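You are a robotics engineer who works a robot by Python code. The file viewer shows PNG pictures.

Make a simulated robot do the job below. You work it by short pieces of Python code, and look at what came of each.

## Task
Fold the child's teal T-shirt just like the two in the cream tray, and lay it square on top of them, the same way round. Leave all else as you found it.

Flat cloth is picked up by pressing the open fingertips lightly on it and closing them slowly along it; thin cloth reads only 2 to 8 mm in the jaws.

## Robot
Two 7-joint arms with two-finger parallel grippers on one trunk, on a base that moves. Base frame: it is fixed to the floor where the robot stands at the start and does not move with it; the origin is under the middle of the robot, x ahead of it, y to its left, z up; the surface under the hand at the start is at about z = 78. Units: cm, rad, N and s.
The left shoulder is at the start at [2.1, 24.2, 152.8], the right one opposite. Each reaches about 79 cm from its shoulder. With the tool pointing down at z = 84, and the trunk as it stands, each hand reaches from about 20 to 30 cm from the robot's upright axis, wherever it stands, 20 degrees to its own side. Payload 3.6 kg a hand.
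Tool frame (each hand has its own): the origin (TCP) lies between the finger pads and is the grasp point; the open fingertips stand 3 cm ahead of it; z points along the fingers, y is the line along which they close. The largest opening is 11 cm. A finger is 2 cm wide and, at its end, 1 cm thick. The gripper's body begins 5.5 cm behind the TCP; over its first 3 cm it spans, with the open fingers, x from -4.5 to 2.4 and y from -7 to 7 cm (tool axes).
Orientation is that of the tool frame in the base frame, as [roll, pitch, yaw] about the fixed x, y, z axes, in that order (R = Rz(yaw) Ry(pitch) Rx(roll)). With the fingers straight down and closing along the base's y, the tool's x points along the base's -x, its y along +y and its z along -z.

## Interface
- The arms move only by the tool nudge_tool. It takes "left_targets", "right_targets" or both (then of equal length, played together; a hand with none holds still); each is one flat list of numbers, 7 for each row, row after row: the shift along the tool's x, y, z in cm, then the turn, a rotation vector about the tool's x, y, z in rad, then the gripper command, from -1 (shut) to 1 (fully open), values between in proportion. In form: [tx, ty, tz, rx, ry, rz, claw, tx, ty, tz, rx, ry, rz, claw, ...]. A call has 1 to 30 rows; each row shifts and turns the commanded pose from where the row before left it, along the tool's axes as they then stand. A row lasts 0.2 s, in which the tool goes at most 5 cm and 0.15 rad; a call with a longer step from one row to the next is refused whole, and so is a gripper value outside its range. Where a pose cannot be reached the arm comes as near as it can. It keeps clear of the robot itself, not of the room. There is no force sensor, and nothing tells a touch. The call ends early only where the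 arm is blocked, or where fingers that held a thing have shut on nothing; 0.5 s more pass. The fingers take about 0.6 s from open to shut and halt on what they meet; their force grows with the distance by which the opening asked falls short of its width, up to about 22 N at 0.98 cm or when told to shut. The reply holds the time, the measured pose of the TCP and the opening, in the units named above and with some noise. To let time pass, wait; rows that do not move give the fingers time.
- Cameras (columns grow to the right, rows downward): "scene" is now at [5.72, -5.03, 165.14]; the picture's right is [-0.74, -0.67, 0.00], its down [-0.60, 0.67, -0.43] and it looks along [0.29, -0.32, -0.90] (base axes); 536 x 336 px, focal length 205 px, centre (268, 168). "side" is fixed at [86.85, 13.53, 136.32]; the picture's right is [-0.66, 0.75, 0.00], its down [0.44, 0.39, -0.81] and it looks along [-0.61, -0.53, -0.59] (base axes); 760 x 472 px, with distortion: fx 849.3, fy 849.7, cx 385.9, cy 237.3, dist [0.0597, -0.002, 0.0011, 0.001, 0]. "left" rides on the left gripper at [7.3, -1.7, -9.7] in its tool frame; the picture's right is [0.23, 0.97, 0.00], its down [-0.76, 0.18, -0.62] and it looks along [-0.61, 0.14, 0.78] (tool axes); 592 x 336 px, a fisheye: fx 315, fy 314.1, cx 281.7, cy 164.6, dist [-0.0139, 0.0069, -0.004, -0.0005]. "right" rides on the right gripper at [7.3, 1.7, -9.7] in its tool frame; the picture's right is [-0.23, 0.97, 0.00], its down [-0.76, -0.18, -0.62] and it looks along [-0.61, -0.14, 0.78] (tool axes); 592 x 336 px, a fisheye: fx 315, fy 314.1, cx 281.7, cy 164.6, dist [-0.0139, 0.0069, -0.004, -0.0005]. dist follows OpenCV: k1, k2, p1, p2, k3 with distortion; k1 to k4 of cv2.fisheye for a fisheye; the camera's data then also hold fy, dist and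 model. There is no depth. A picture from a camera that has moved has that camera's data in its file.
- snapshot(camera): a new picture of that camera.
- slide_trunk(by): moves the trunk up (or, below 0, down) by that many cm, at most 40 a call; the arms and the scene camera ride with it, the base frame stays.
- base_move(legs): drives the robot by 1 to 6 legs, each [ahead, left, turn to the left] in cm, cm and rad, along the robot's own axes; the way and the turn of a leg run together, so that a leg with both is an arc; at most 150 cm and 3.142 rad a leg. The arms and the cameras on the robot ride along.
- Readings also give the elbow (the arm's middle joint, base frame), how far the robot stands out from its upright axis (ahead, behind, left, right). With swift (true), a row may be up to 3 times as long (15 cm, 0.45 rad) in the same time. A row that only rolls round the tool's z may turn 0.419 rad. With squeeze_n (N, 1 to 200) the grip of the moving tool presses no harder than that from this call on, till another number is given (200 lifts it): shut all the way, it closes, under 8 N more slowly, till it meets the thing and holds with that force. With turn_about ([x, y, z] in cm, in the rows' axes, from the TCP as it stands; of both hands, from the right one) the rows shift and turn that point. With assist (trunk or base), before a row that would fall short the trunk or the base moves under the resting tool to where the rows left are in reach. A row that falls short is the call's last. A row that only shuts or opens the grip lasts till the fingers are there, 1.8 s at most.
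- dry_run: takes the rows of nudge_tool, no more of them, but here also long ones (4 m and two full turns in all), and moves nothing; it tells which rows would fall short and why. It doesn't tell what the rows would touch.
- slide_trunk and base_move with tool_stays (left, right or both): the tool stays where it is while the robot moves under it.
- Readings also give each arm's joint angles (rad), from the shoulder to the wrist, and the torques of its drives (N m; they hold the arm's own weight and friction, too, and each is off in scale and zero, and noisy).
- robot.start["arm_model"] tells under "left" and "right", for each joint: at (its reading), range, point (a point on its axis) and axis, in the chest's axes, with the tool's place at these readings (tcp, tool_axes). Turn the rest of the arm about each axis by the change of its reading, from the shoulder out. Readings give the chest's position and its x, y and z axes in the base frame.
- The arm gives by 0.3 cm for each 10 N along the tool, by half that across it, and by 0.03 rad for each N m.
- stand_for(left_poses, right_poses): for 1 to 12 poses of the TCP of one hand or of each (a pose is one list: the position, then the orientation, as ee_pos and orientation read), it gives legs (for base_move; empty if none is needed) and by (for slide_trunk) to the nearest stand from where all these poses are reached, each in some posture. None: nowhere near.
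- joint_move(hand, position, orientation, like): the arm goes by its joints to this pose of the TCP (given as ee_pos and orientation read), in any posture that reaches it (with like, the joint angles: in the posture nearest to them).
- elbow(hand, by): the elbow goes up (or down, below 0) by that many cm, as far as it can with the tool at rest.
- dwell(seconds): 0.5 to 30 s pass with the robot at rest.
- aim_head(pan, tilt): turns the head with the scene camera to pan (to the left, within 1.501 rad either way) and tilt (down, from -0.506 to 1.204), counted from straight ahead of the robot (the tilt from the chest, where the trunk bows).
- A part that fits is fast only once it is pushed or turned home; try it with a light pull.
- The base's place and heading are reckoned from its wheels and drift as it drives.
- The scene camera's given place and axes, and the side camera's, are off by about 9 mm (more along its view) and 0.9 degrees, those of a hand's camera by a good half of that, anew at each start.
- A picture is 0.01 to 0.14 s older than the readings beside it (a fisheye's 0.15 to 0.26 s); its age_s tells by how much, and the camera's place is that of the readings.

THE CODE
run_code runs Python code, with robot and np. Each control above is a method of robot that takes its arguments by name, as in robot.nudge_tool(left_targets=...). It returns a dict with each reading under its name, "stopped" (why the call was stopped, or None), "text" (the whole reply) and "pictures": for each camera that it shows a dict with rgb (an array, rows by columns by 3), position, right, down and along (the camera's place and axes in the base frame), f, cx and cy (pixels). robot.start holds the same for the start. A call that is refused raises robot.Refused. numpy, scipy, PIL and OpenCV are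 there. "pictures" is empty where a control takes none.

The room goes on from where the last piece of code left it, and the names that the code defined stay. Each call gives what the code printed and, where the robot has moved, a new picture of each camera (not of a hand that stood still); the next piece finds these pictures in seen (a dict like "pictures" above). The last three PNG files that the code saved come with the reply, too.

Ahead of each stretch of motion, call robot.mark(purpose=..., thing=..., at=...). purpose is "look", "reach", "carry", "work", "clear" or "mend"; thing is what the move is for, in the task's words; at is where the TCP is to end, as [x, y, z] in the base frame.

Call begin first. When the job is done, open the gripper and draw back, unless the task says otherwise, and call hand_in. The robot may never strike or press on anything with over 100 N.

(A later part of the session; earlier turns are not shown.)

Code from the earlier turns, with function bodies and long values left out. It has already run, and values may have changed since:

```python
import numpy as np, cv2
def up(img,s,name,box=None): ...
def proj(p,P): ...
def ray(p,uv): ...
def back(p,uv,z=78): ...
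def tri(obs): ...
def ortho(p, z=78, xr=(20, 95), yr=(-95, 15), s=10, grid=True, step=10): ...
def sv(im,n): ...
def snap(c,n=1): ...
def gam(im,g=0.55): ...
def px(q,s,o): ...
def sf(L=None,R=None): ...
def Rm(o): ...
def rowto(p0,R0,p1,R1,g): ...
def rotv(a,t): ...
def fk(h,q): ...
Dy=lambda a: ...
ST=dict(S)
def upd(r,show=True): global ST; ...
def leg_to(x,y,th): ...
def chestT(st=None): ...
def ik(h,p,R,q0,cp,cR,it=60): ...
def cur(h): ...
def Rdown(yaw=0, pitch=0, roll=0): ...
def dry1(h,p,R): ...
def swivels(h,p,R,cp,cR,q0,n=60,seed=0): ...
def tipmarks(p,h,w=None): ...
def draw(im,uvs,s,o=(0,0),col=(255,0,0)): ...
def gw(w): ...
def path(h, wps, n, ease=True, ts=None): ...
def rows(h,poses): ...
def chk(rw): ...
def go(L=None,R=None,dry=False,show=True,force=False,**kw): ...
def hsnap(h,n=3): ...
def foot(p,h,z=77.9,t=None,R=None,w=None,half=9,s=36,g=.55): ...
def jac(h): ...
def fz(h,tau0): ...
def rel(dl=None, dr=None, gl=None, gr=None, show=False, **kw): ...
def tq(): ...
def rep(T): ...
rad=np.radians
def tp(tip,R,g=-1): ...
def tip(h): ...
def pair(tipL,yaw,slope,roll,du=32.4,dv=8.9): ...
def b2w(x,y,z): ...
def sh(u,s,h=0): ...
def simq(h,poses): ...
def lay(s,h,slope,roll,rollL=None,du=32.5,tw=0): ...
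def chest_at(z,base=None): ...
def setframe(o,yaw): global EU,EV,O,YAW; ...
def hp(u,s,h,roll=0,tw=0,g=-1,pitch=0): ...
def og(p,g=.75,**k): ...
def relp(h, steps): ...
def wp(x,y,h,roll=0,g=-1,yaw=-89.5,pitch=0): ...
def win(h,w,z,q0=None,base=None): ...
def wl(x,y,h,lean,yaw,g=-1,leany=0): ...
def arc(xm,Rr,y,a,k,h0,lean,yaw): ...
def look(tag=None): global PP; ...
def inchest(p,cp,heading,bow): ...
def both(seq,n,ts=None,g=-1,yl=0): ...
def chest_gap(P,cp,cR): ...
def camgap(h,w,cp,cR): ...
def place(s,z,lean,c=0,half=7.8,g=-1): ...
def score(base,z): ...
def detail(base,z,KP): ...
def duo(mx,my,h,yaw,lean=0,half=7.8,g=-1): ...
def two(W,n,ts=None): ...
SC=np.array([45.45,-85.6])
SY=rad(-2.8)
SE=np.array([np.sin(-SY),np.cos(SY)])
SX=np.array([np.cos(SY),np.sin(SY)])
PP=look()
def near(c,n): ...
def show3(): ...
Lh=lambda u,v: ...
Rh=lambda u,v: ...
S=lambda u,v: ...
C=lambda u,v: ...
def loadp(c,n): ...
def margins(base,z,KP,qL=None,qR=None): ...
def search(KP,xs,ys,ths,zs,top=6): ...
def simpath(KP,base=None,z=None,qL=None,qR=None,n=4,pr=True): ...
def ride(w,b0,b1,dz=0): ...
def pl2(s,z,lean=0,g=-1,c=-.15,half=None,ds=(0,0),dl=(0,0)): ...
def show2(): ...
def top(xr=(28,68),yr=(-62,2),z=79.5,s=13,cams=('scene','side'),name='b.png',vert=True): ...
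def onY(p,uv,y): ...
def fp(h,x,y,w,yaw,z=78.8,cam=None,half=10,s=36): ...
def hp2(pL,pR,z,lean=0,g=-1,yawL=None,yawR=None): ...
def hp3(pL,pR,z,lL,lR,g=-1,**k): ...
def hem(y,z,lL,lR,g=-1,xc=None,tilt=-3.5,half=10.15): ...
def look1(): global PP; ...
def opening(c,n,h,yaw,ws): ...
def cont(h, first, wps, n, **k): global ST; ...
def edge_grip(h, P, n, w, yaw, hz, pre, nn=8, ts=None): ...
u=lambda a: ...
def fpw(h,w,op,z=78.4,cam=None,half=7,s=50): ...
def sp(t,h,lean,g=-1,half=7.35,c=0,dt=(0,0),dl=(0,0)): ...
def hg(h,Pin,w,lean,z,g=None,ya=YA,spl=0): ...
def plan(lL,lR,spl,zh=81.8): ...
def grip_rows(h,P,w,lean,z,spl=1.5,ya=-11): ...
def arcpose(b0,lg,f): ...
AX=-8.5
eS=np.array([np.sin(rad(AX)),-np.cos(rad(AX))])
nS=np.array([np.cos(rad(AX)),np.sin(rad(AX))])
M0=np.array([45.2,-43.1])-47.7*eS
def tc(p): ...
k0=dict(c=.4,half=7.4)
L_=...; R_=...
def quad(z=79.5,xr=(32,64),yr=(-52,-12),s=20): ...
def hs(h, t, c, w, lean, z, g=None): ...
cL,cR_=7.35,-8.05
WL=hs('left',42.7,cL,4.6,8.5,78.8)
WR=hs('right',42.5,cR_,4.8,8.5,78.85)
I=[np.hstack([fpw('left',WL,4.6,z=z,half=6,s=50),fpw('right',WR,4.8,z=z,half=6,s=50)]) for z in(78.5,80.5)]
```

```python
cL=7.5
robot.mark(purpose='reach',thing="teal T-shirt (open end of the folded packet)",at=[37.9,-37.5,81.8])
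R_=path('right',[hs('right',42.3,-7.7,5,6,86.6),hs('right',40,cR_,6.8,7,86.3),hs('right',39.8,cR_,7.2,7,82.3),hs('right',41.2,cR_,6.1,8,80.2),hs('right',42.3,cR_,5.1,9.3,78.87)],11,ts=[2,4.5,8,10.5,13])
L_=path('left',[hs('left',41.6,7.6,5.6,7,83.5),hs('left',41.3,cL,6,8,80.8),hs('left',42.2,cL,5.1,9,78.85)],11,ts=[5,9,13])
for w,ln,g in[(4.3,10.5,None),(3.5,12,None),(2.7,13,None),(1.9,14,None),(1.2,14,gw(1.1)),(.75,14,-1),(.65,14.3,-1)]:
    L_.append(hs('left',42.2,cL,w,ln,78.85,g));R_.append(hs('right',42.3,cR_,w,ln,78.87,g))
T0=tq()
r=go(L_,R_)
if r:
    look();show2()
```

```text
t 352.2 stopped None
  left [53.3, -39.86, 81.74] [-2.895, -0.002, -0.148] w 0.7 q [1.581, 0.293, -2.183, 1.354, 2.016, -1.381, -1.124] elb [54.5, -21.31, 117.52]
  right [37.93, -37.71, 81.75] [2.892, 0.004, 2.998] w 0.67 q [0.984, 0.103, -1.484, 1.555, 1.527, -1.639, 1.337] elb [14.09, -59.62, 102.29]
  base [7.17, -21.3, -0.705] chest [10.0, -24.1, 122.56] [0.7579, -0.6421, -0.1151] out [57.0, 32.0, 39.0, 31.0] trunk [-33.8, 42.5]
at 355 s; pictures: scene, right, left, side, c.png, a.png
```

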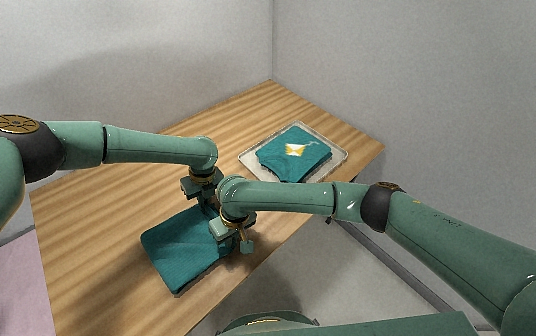

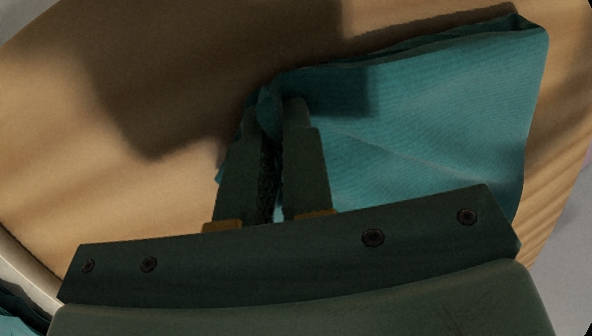

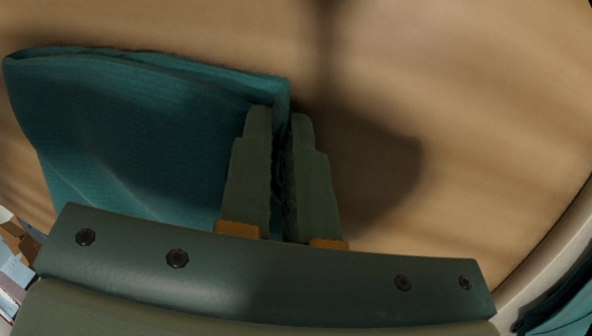

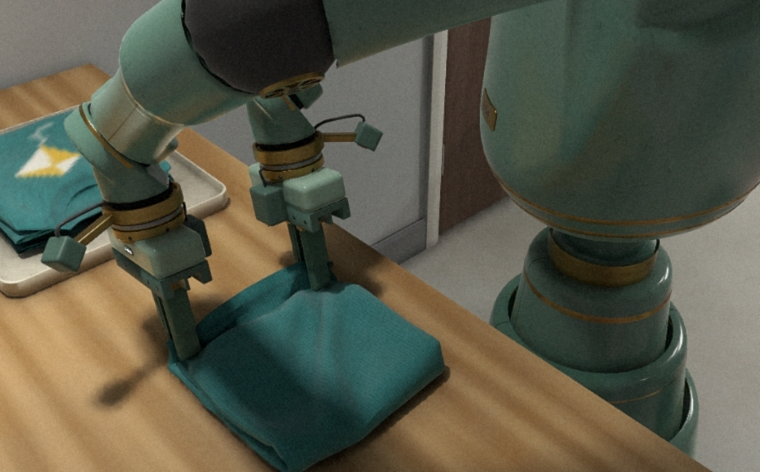

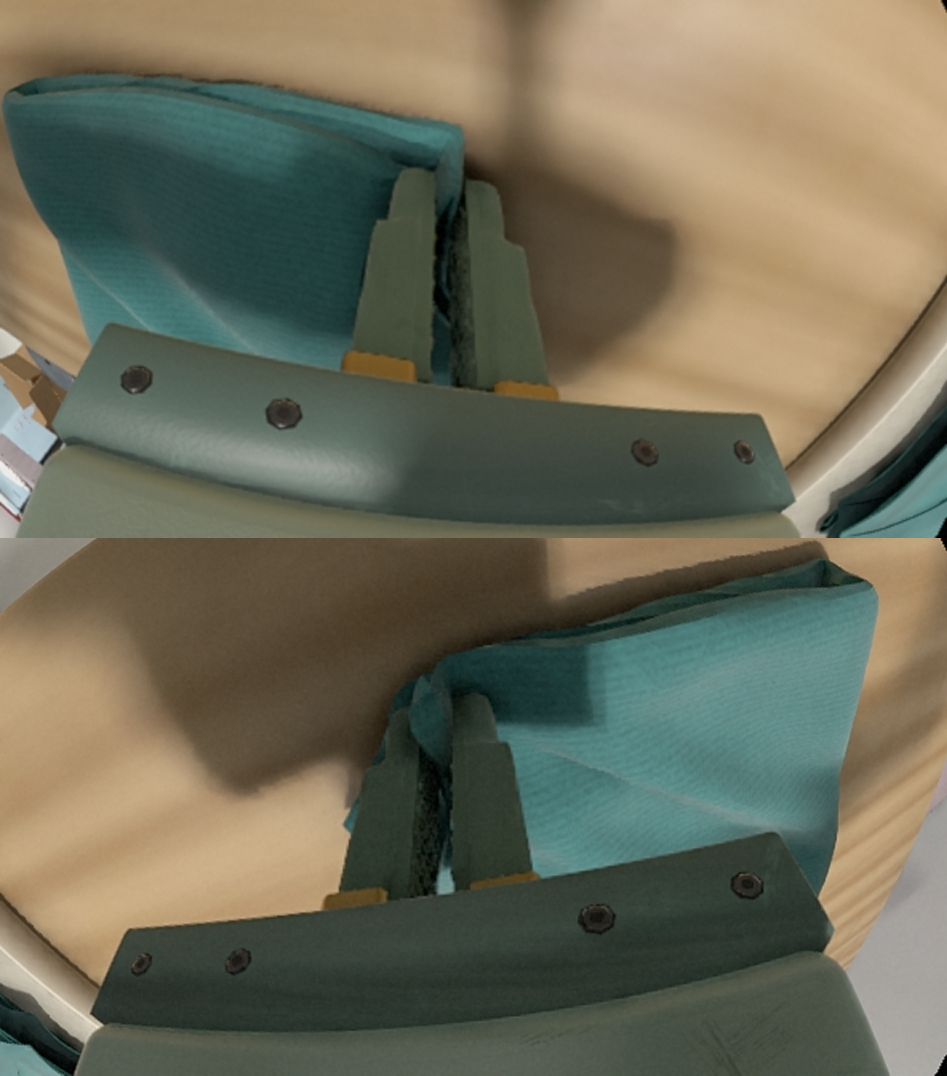

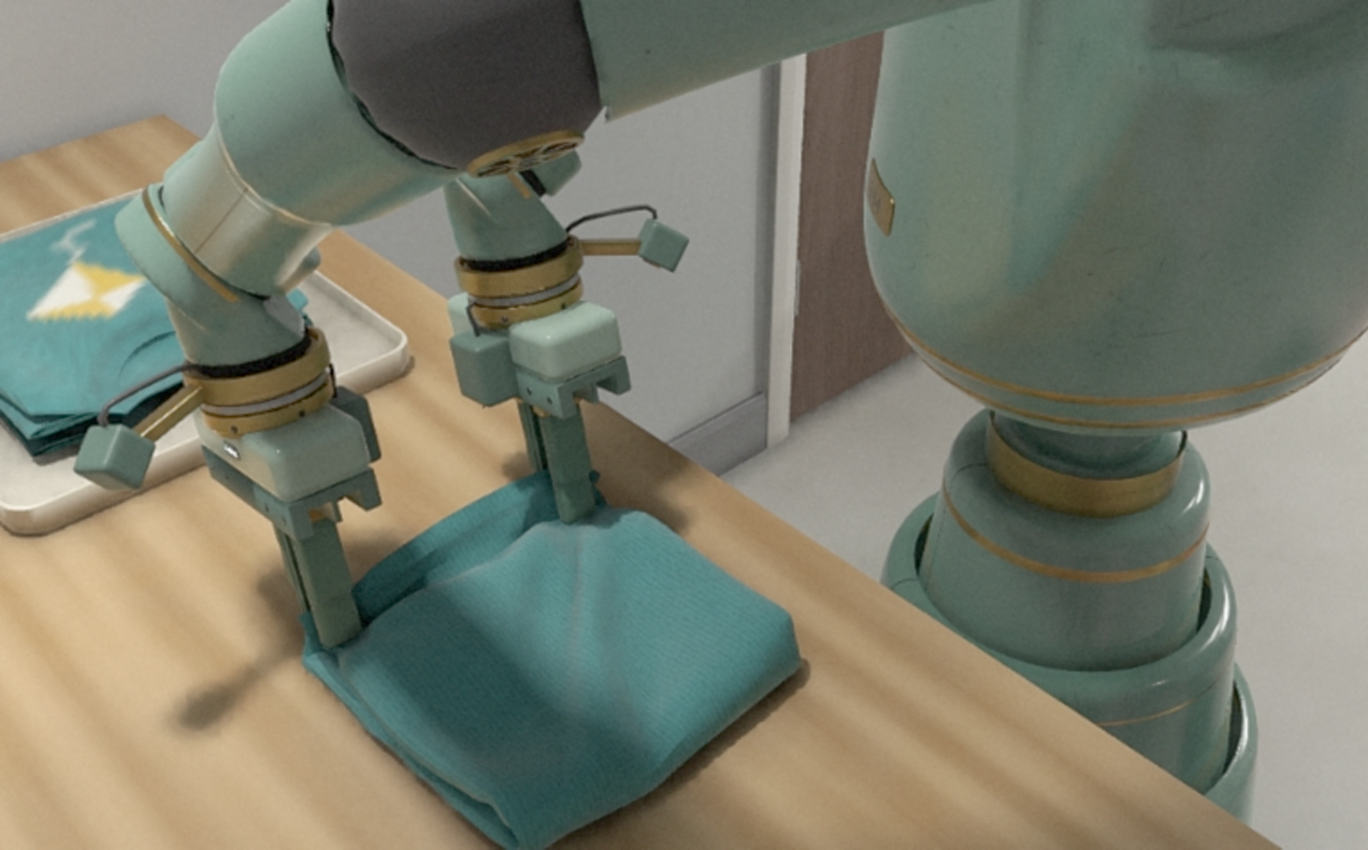

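```python
print(tc(tip('left')),tc(tip('right')))
k1=dict(c=-.25,half=7.8)
robot.mark(purpose='carry',thing="teal T-shirt (folded)",at=[38.2,-35.5,90])
L_,R_=two([sp(42.2,3.5,15,**k1),sp(40.5,9,15,**k1)],5)
r=go(L_,R_)
look();show2()
uv=proj(PP['scene'],np.array([46,-32,82.]));u_,v_=int(uv[0]),int(uv[1])
up(gam(PP['scene']['f32'],.6),8,'b.png',(u_-70,v_-55,u_+70,min(v_+70,336)))
```

```text
(42.57, 7.54) (42.7, -7.98)
t 356.3 stopped None
  left [53.62, -37.87, 89.85] [-2.876, -0.002, -0.15] w 0.67 q [1.777, 0.405, -2.171, 1.585, 2.129, -1.511, -1.033] elb [56.3, -18.41, 123.39]
  right [38.16, -35.47, 89.78] [2.88, -0.003, 2.993] w 0.66 q [1.14, 0.068, -1.47, 1.696, 1.723, -1.765, 1.56] elb [16.91, -60.59, 106.31]
  base [7.17, -21.3, -0.705] chest [10.04, -24.09, 122.55] [0.7579, -0.6421, -0.1154] out [56.0, 32.0, 42.0, 30.0] trunk [-33.8, 42.5]
at 357 s; pictures: scene, right, left, side, c.png, a.png, b.png
```

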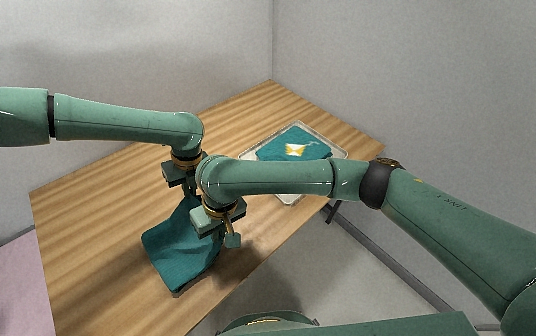

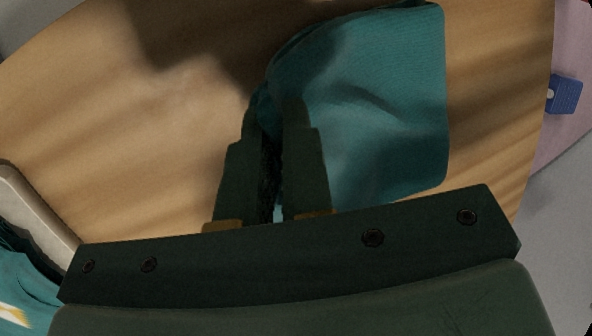

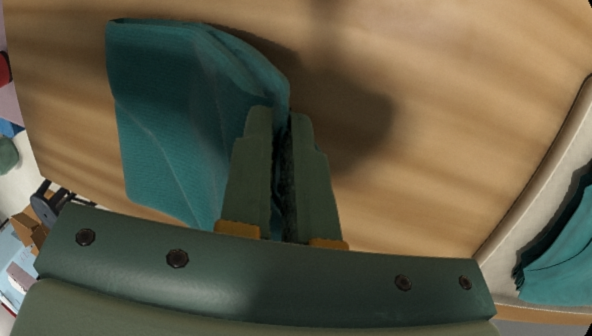

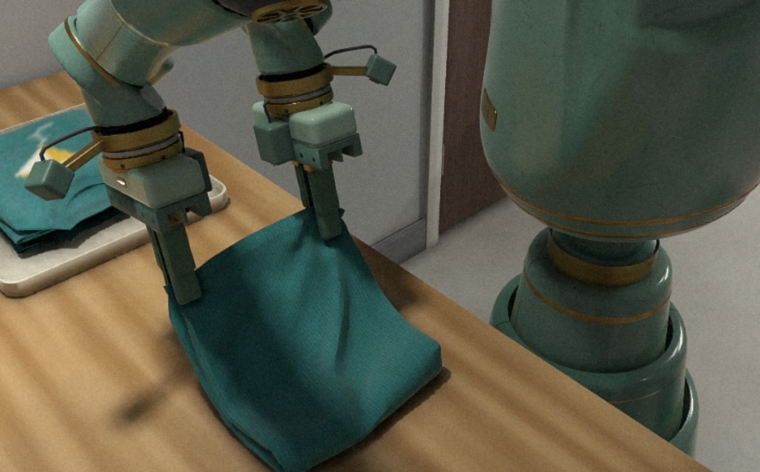

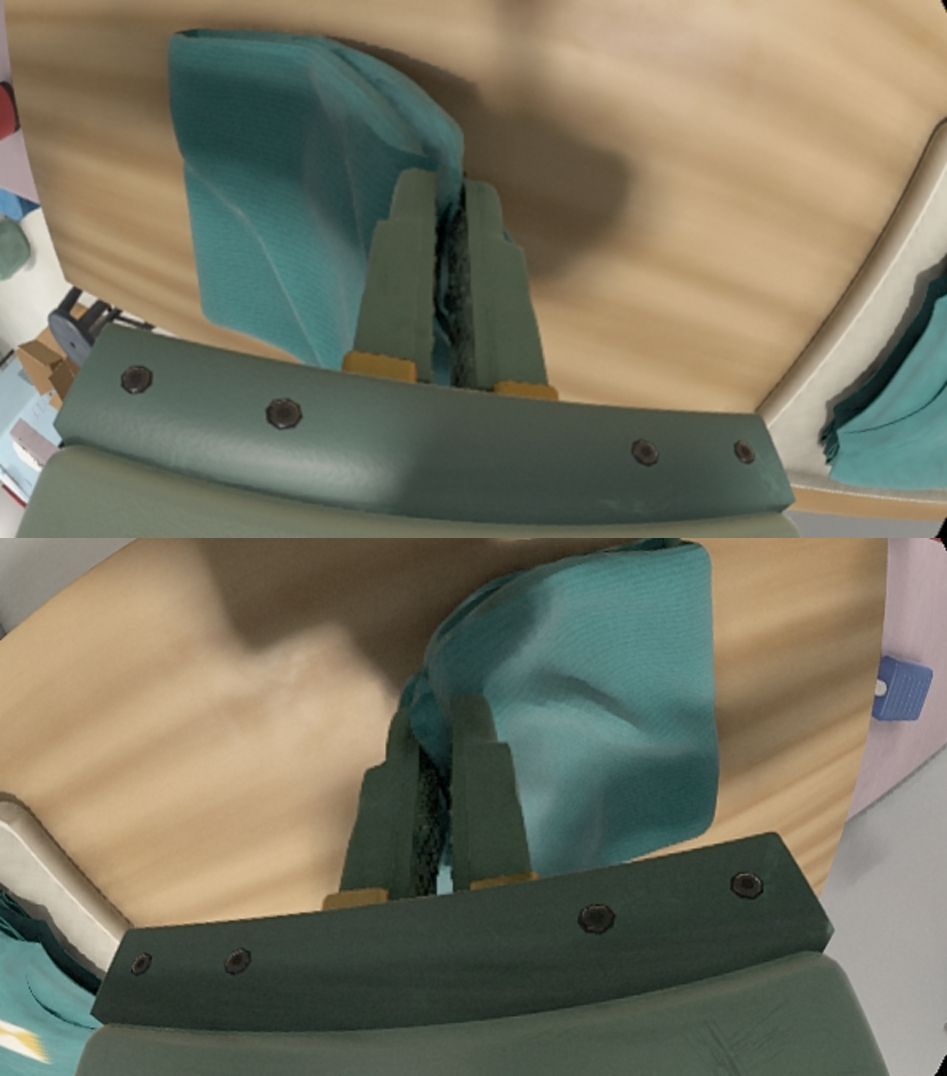

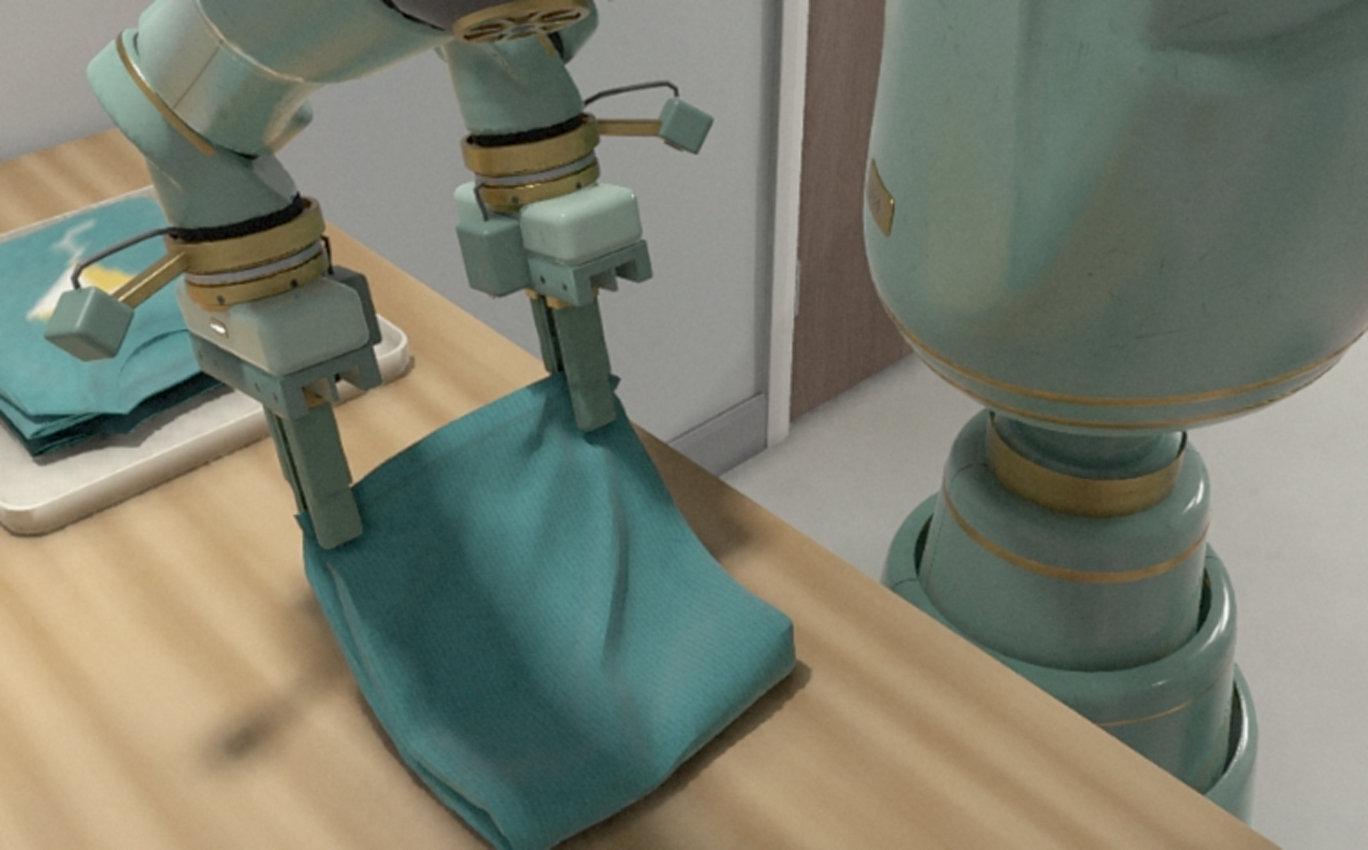

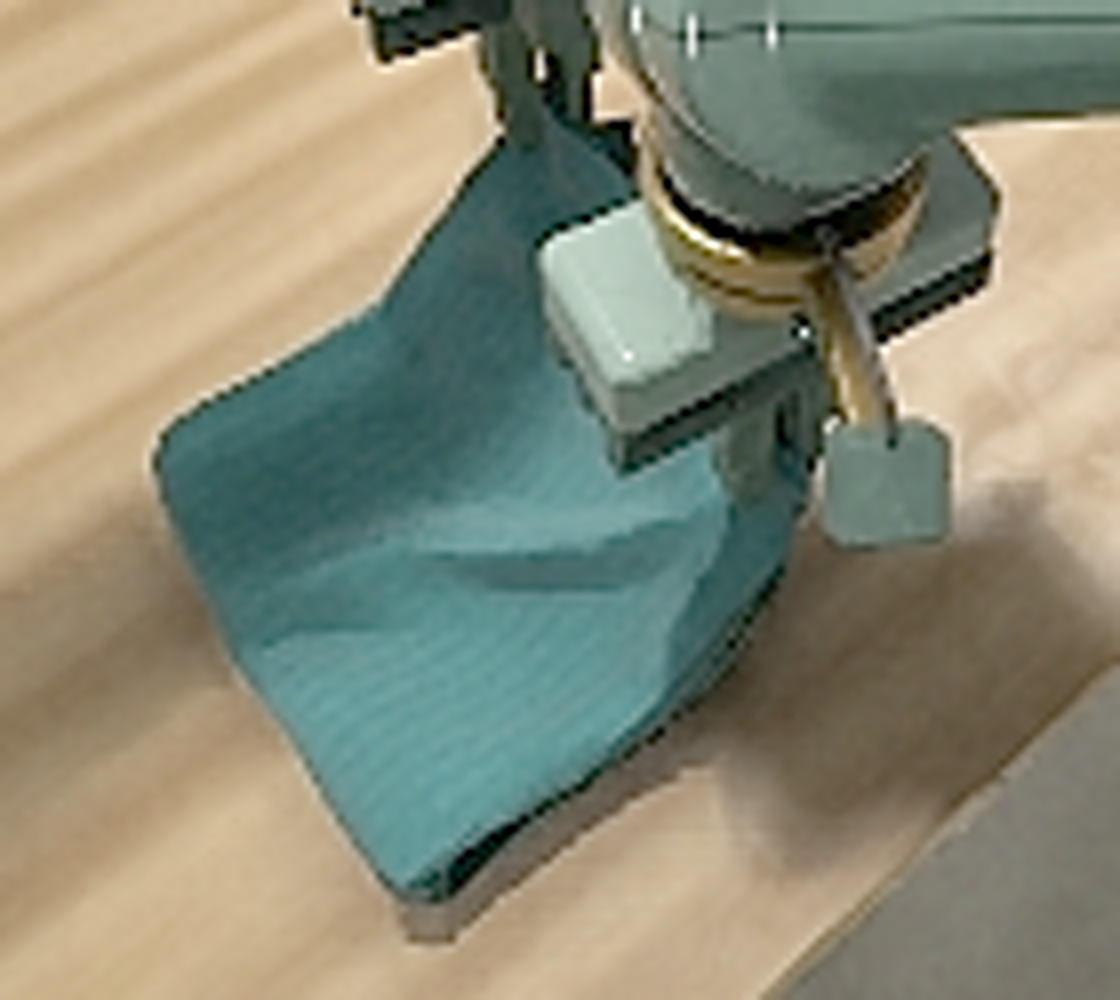

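```python
I=[og(PP[c],z=81.8,xr=(30,62),yr=(-92,-54),s=20,step=2) for c in('left','right','side','scene')];sv(np.vstack([np.hstack(I[:2]),np.hstack(I[2:])]),'b.png')
qL0,qR0=ST['left_joint angles'],ST['right_joint angles']
KT=[pl2(18,106,0),pl2(8,106,-10),pl2(-1,104.5,-22),pl2(0,101.5,-24),pl2(8,99,-28),pl2(15,92,-30),pl2(19.3,84,-30),pl2(25,87,-28)]
res=[]
for x in(5,7,9):
  for y in(-42,-45,-48,-51):
    for th in(-.6,-.705):
      for z in(122.5,130):
        o=margins((x,y,th),z,KT,qL0,qR0);res.append((min(v for k,v in o),x,y,th,z,o))
res.sort(key=lambda a:-a[0])
for r_ in res[:10]:print(r_)
```

```text
(2.8, 9, -45, -0.6, 130, [('L5', 5.1), ('L5', 5.7), ('L4', 3.2), ('L4', 4.4), ('R6', 5.0), ('R6', 5.2), ('R2', 4.6), ('R2', 2.8)])
(2.7, 9, -42, -0.705, 130, [('L5', 5.0), ('L5', 5.7), ('L4', 2.9), ('L4', 4.2), ('R6', 5.1), ('R6', 5.4), ('R2', 4.2), ('R2', 2.7)])
(2.5, 9, -45, -0.6, 122.5, [('L5', 3.5), ('R5', 4.0), ('wall', 3.3), ('wall', 3.9), ('R6', 4.3), ('R6', 4.7), ('R2', 4.7), ('R2', 2.5)])
(2.4, 9, -42, -0.705, 122.5, [('L5', 3.5), ('L5', 4.4), ('R6', 4.0), ('R6', 4.2), ('R6', 4.3), ('R6', 4.6), ('R2', 4.4), ('R2', 2.4)])
(2.2, 7, -45, -0.6, 122.5, [('L5', 3.4), ('R5', 4.2), ('wall', 4.0), ('R6', 4.1), ('R6', 4.3), ('R6', 4.7), ('R2', 4.3), ('R2', 2.2)])
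(2.1, 9, -42, -0.6, 122.5, [('L5', 3.2), ('L5', 4.1), ('L4', 2.1), ('R6', 4.0), ('R6', 4.1), ('R6', 4.5), ('R6', 4.9), ('R2', 3.9)])
(2.0, 7, -42, -0.705, 122.5, [('L5', 3.4), ('L5', 4.3), ('R6', 4.1), ('R6', 4.2), ('R6', 4.3), ('R6', 4.7), ('R2', 3.9), ('R2', 2.0)])
(1.8, 5, -45, -0.6, 122.5, [('L5', 3.3), ('L5', 4.1), ('L4', 3.2), ('R6', 4.2), ('R6', 4.3), ('R6', 4.7), ('R2', 3.8), ('R2', 1.8)])
(1.7, 7, -45, -0.6, 130, [('L5', 5.0), ('L5', 5.5), ('L4', 1.7), ('L4', 3.3), ('R6', 5.1), ('R6', 5.4), ('R2', 4.0), ('R2', 2.3)])
(1.5, 5, -42, -0.705, 122.5, [('L5', 3.3), ('L5', 4.1), ('L4', 3.2), ('R6', 4.3), ('R6', 4.3), ('R6', 4.7), ('R2', 3.4), ('R2', 1.5)])
at 357 s; pictures: b.png
```

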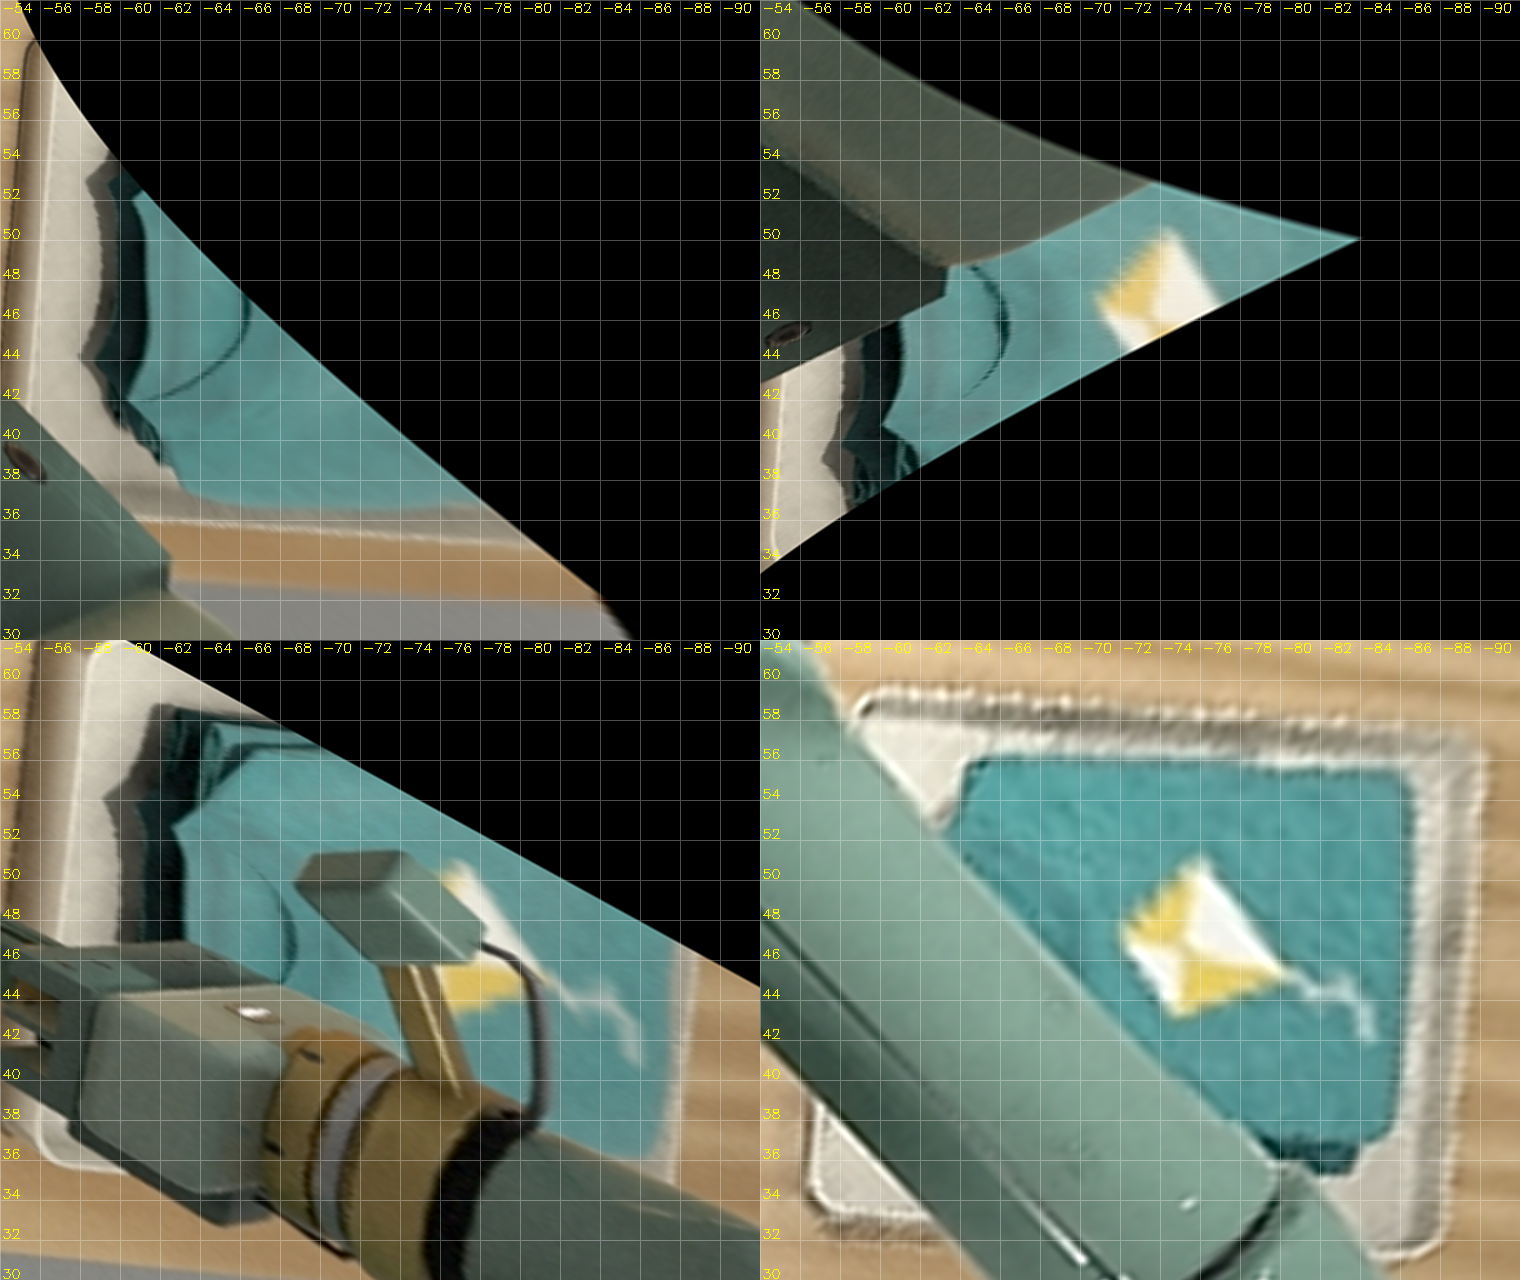

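```python
H=7.85
b0=tuple(ST['robot x, y, heading']);b1=(9,-43,b0[2])
Wt=[ride(w,b1,b0) for w in pl2(23,105,0,c=0)]
print(Wt[0][0],Wt[1][0])
robot.mark(purpose='carry',thing="teal T-shirt (folded)",at=[38.5,-62,108])
L_,R_=two([sp(39.5,17,10,**k1),Wt],11)
r=go(L_,R_)
if r and min(ST['left_grip_width'],ST['right_grip_width'])>.45:
    r=robot.base_move(legs=[leg_to(*b1)]);upd(r,True);print(r['text'].split('\n')[-1])
look();show2()
I=[og(PP[c],z=81.8,xr=(30,62),yr=(-92,-54),s=20,step=2) for c in('left','right','side','scene')];sv(np.vstack([np.hstack(I[:2]),np.hstack(I[2:])]),'b.png')
```

```text
[ 52.58417288 -41.31092953 108.        ] [ 36.90291653 -40.54398815 108.        ]
t 359.7 stopped None
  left [52.63, -41.41, 108.03] [-3.138, 0.003, -0.053] w 0.67 q [2.147, 0.529, -2.033, 1.742, 2.398, -1.56, -0.96] elb [55.6, -13.41, 133.61]
  right [36.96, -40.59, 108.05] [3.138, 0.0, 3.088] w 0.64 q [1.703, 0.082, -1.429, 1.824, 2.342, -2.103, 1.815] elb [20.0, -63.81, 123.11]
  base [7.17, -21.3, -0.705] chest [10.07, -24.11, 122.43] [0.7578, -0.642, -0.1164] out [55.0, 32.0, 45.0, 31.0] trunk [-33.8, 42.5]
t 362.5 stopped None
  left [54.6, -62.21, 108.0] [-3.138, 0.003, -0.04] w 0.67 q [2.147, 0.531, -2.035, 1.744, 2.396, -1.557, -0.955] elb [57.49, -34.18, 133.6]
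  right [38.92, -61.49, 108.0] [3.138, -0.002, 3.091] w 0.64 q [1.702, 0.08, -1.431, 1.822, 2.34, -2.101, 1.817] elb [22.1, -84.79, 123.1]
  base [8.79, -42.41, -0.696] chest [11.98, -45.14, 122.44] [0.7603, -0.6391, -0.116] out [55.0, 32.0, 45.0, 30.0] trunk [-33.8, 42.5]
head pan, tilt: [-0.101, 0.899]
at 363 s; pictures: scene, right, left, side, c.png, a.png, b.png
```

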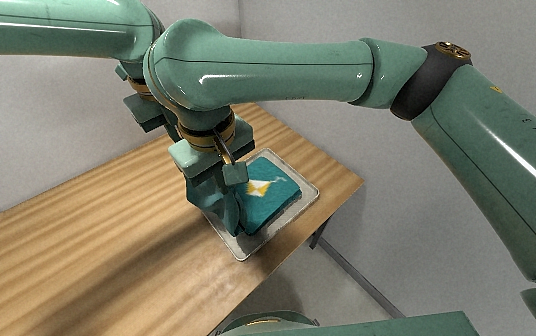

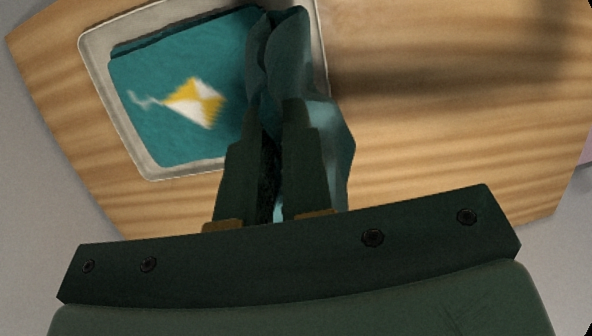

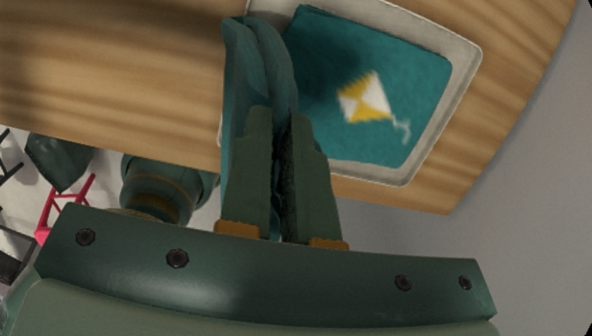

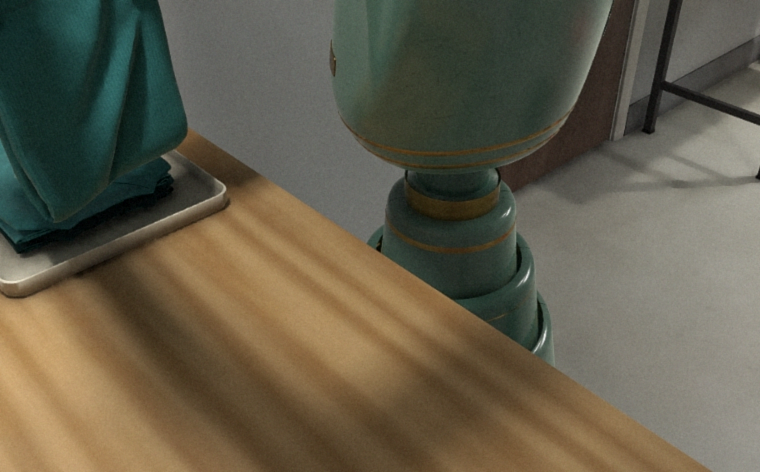

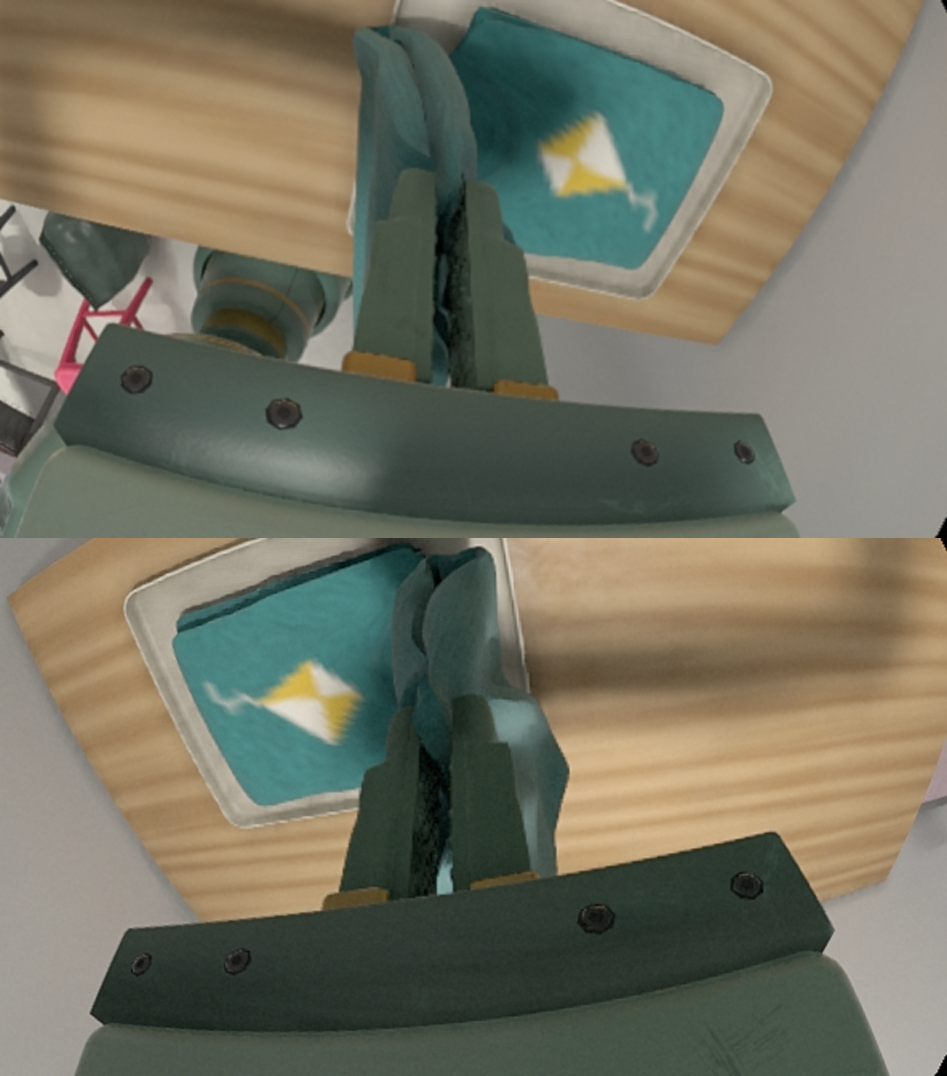

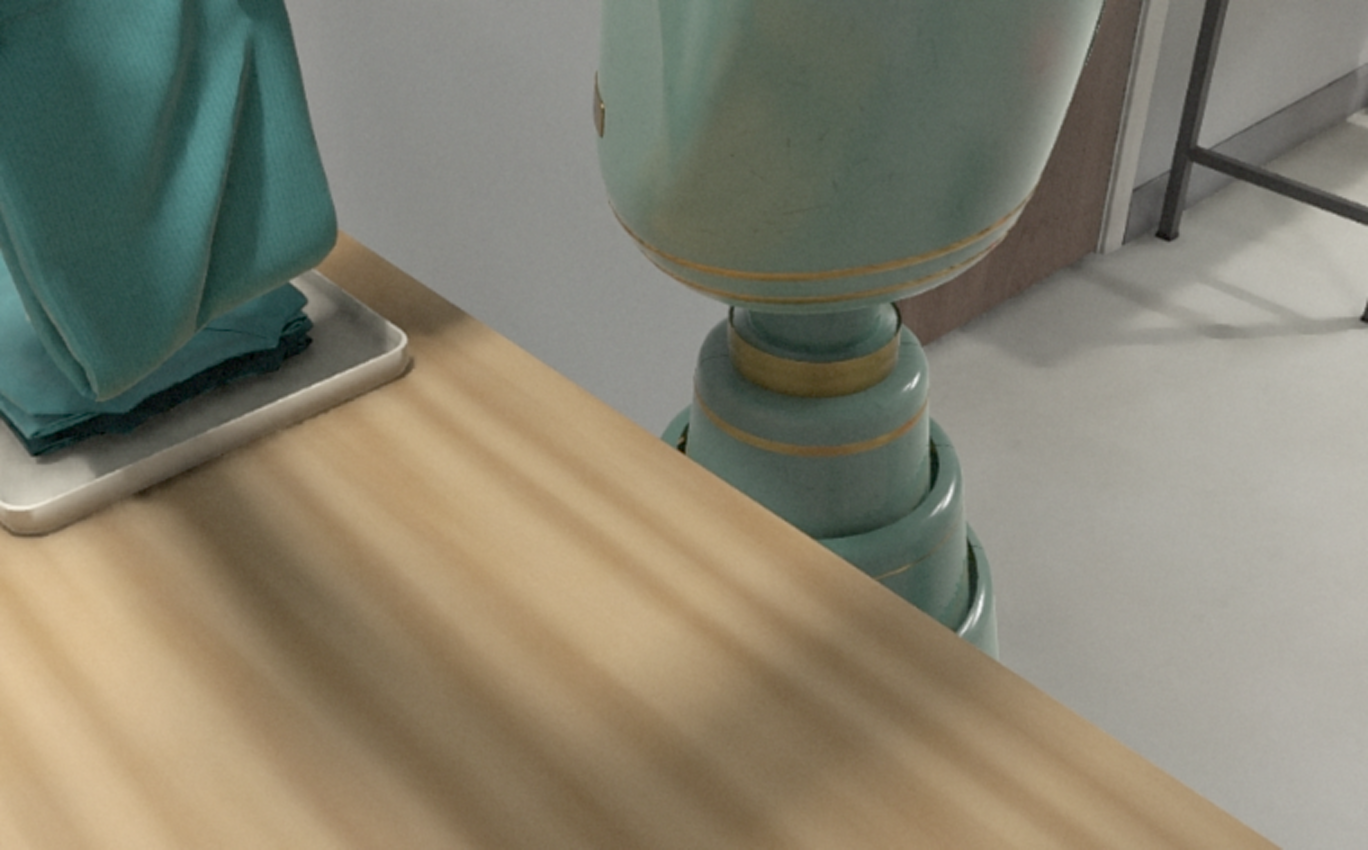

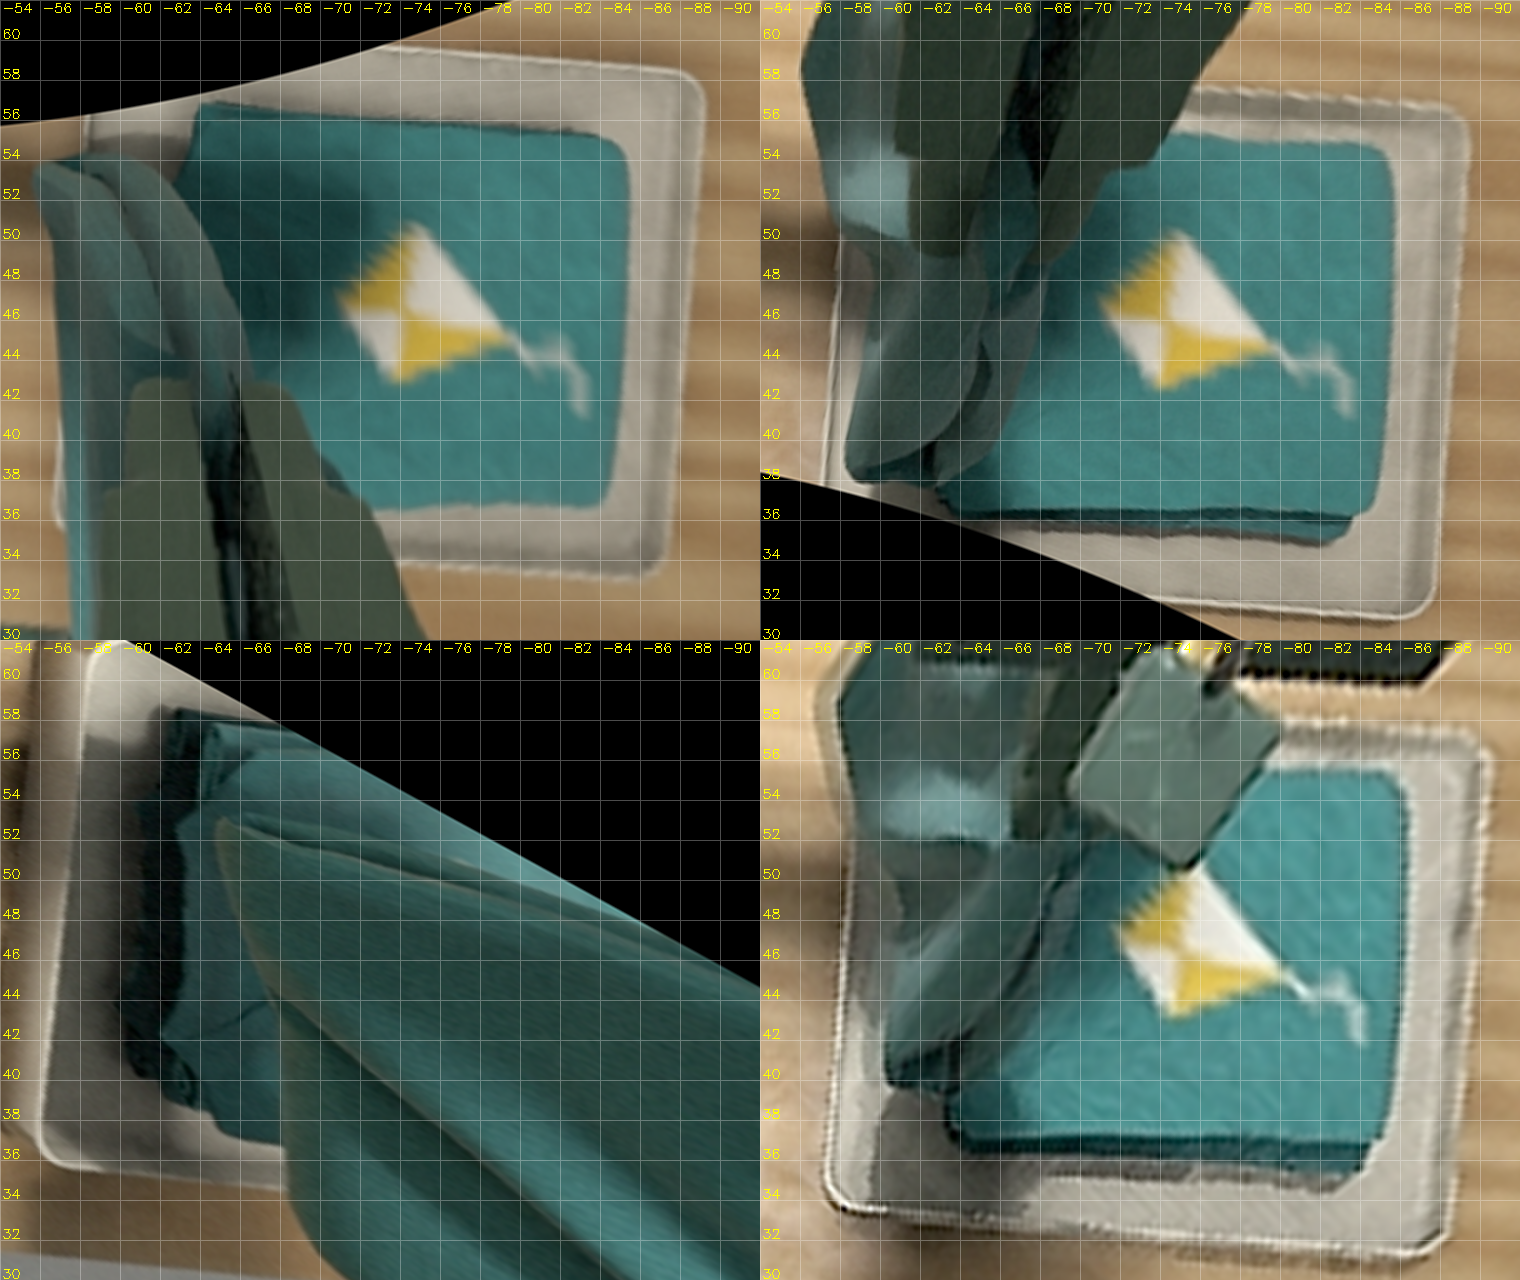

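```python
print(tip('left'),tip('right'))
print(tri([(PP['side'],(96/1.8,398/1.8)),(PP['left'],(366/1.6,31/1.6))]))
print(tri([(PP['side'],(333/1.8,252/1.8)),(PP['right'],(478/1.6,11/1.6))]))
print(SC,SY,SE,SX)
up(gam(PP['side']['f32'],.55),4,'a.png',(0,0,260,300))
up(gam(PP['left']['f32'],.55),5,'b.png',(190,0,370,200))
up(gam(PP['right']['f32'],.55),5,'c.png',(210,0,390,200))
```

```text
[ 54.59143827 -62.19887078 105.00003286] [ 38.91455277 -61.47893243 105.00002536]
(array([ 55.67902387, -57.39522885,  87.36363216]), [array([ 6.6, -3.7]), array([ 2.9, -6.7])])
(array([ 37.63299047, -59.47332756,  87.72606359]), [array([6.4, 0.2]), array([-2.8,  6.6])])
[ 45.45 -85.6 ] -0.048869219055841226 [0.04884977 0.99880614] [ 0.99880614 -0.04884977]
at 363 s; pictures: a.png, b.png, c.png
```

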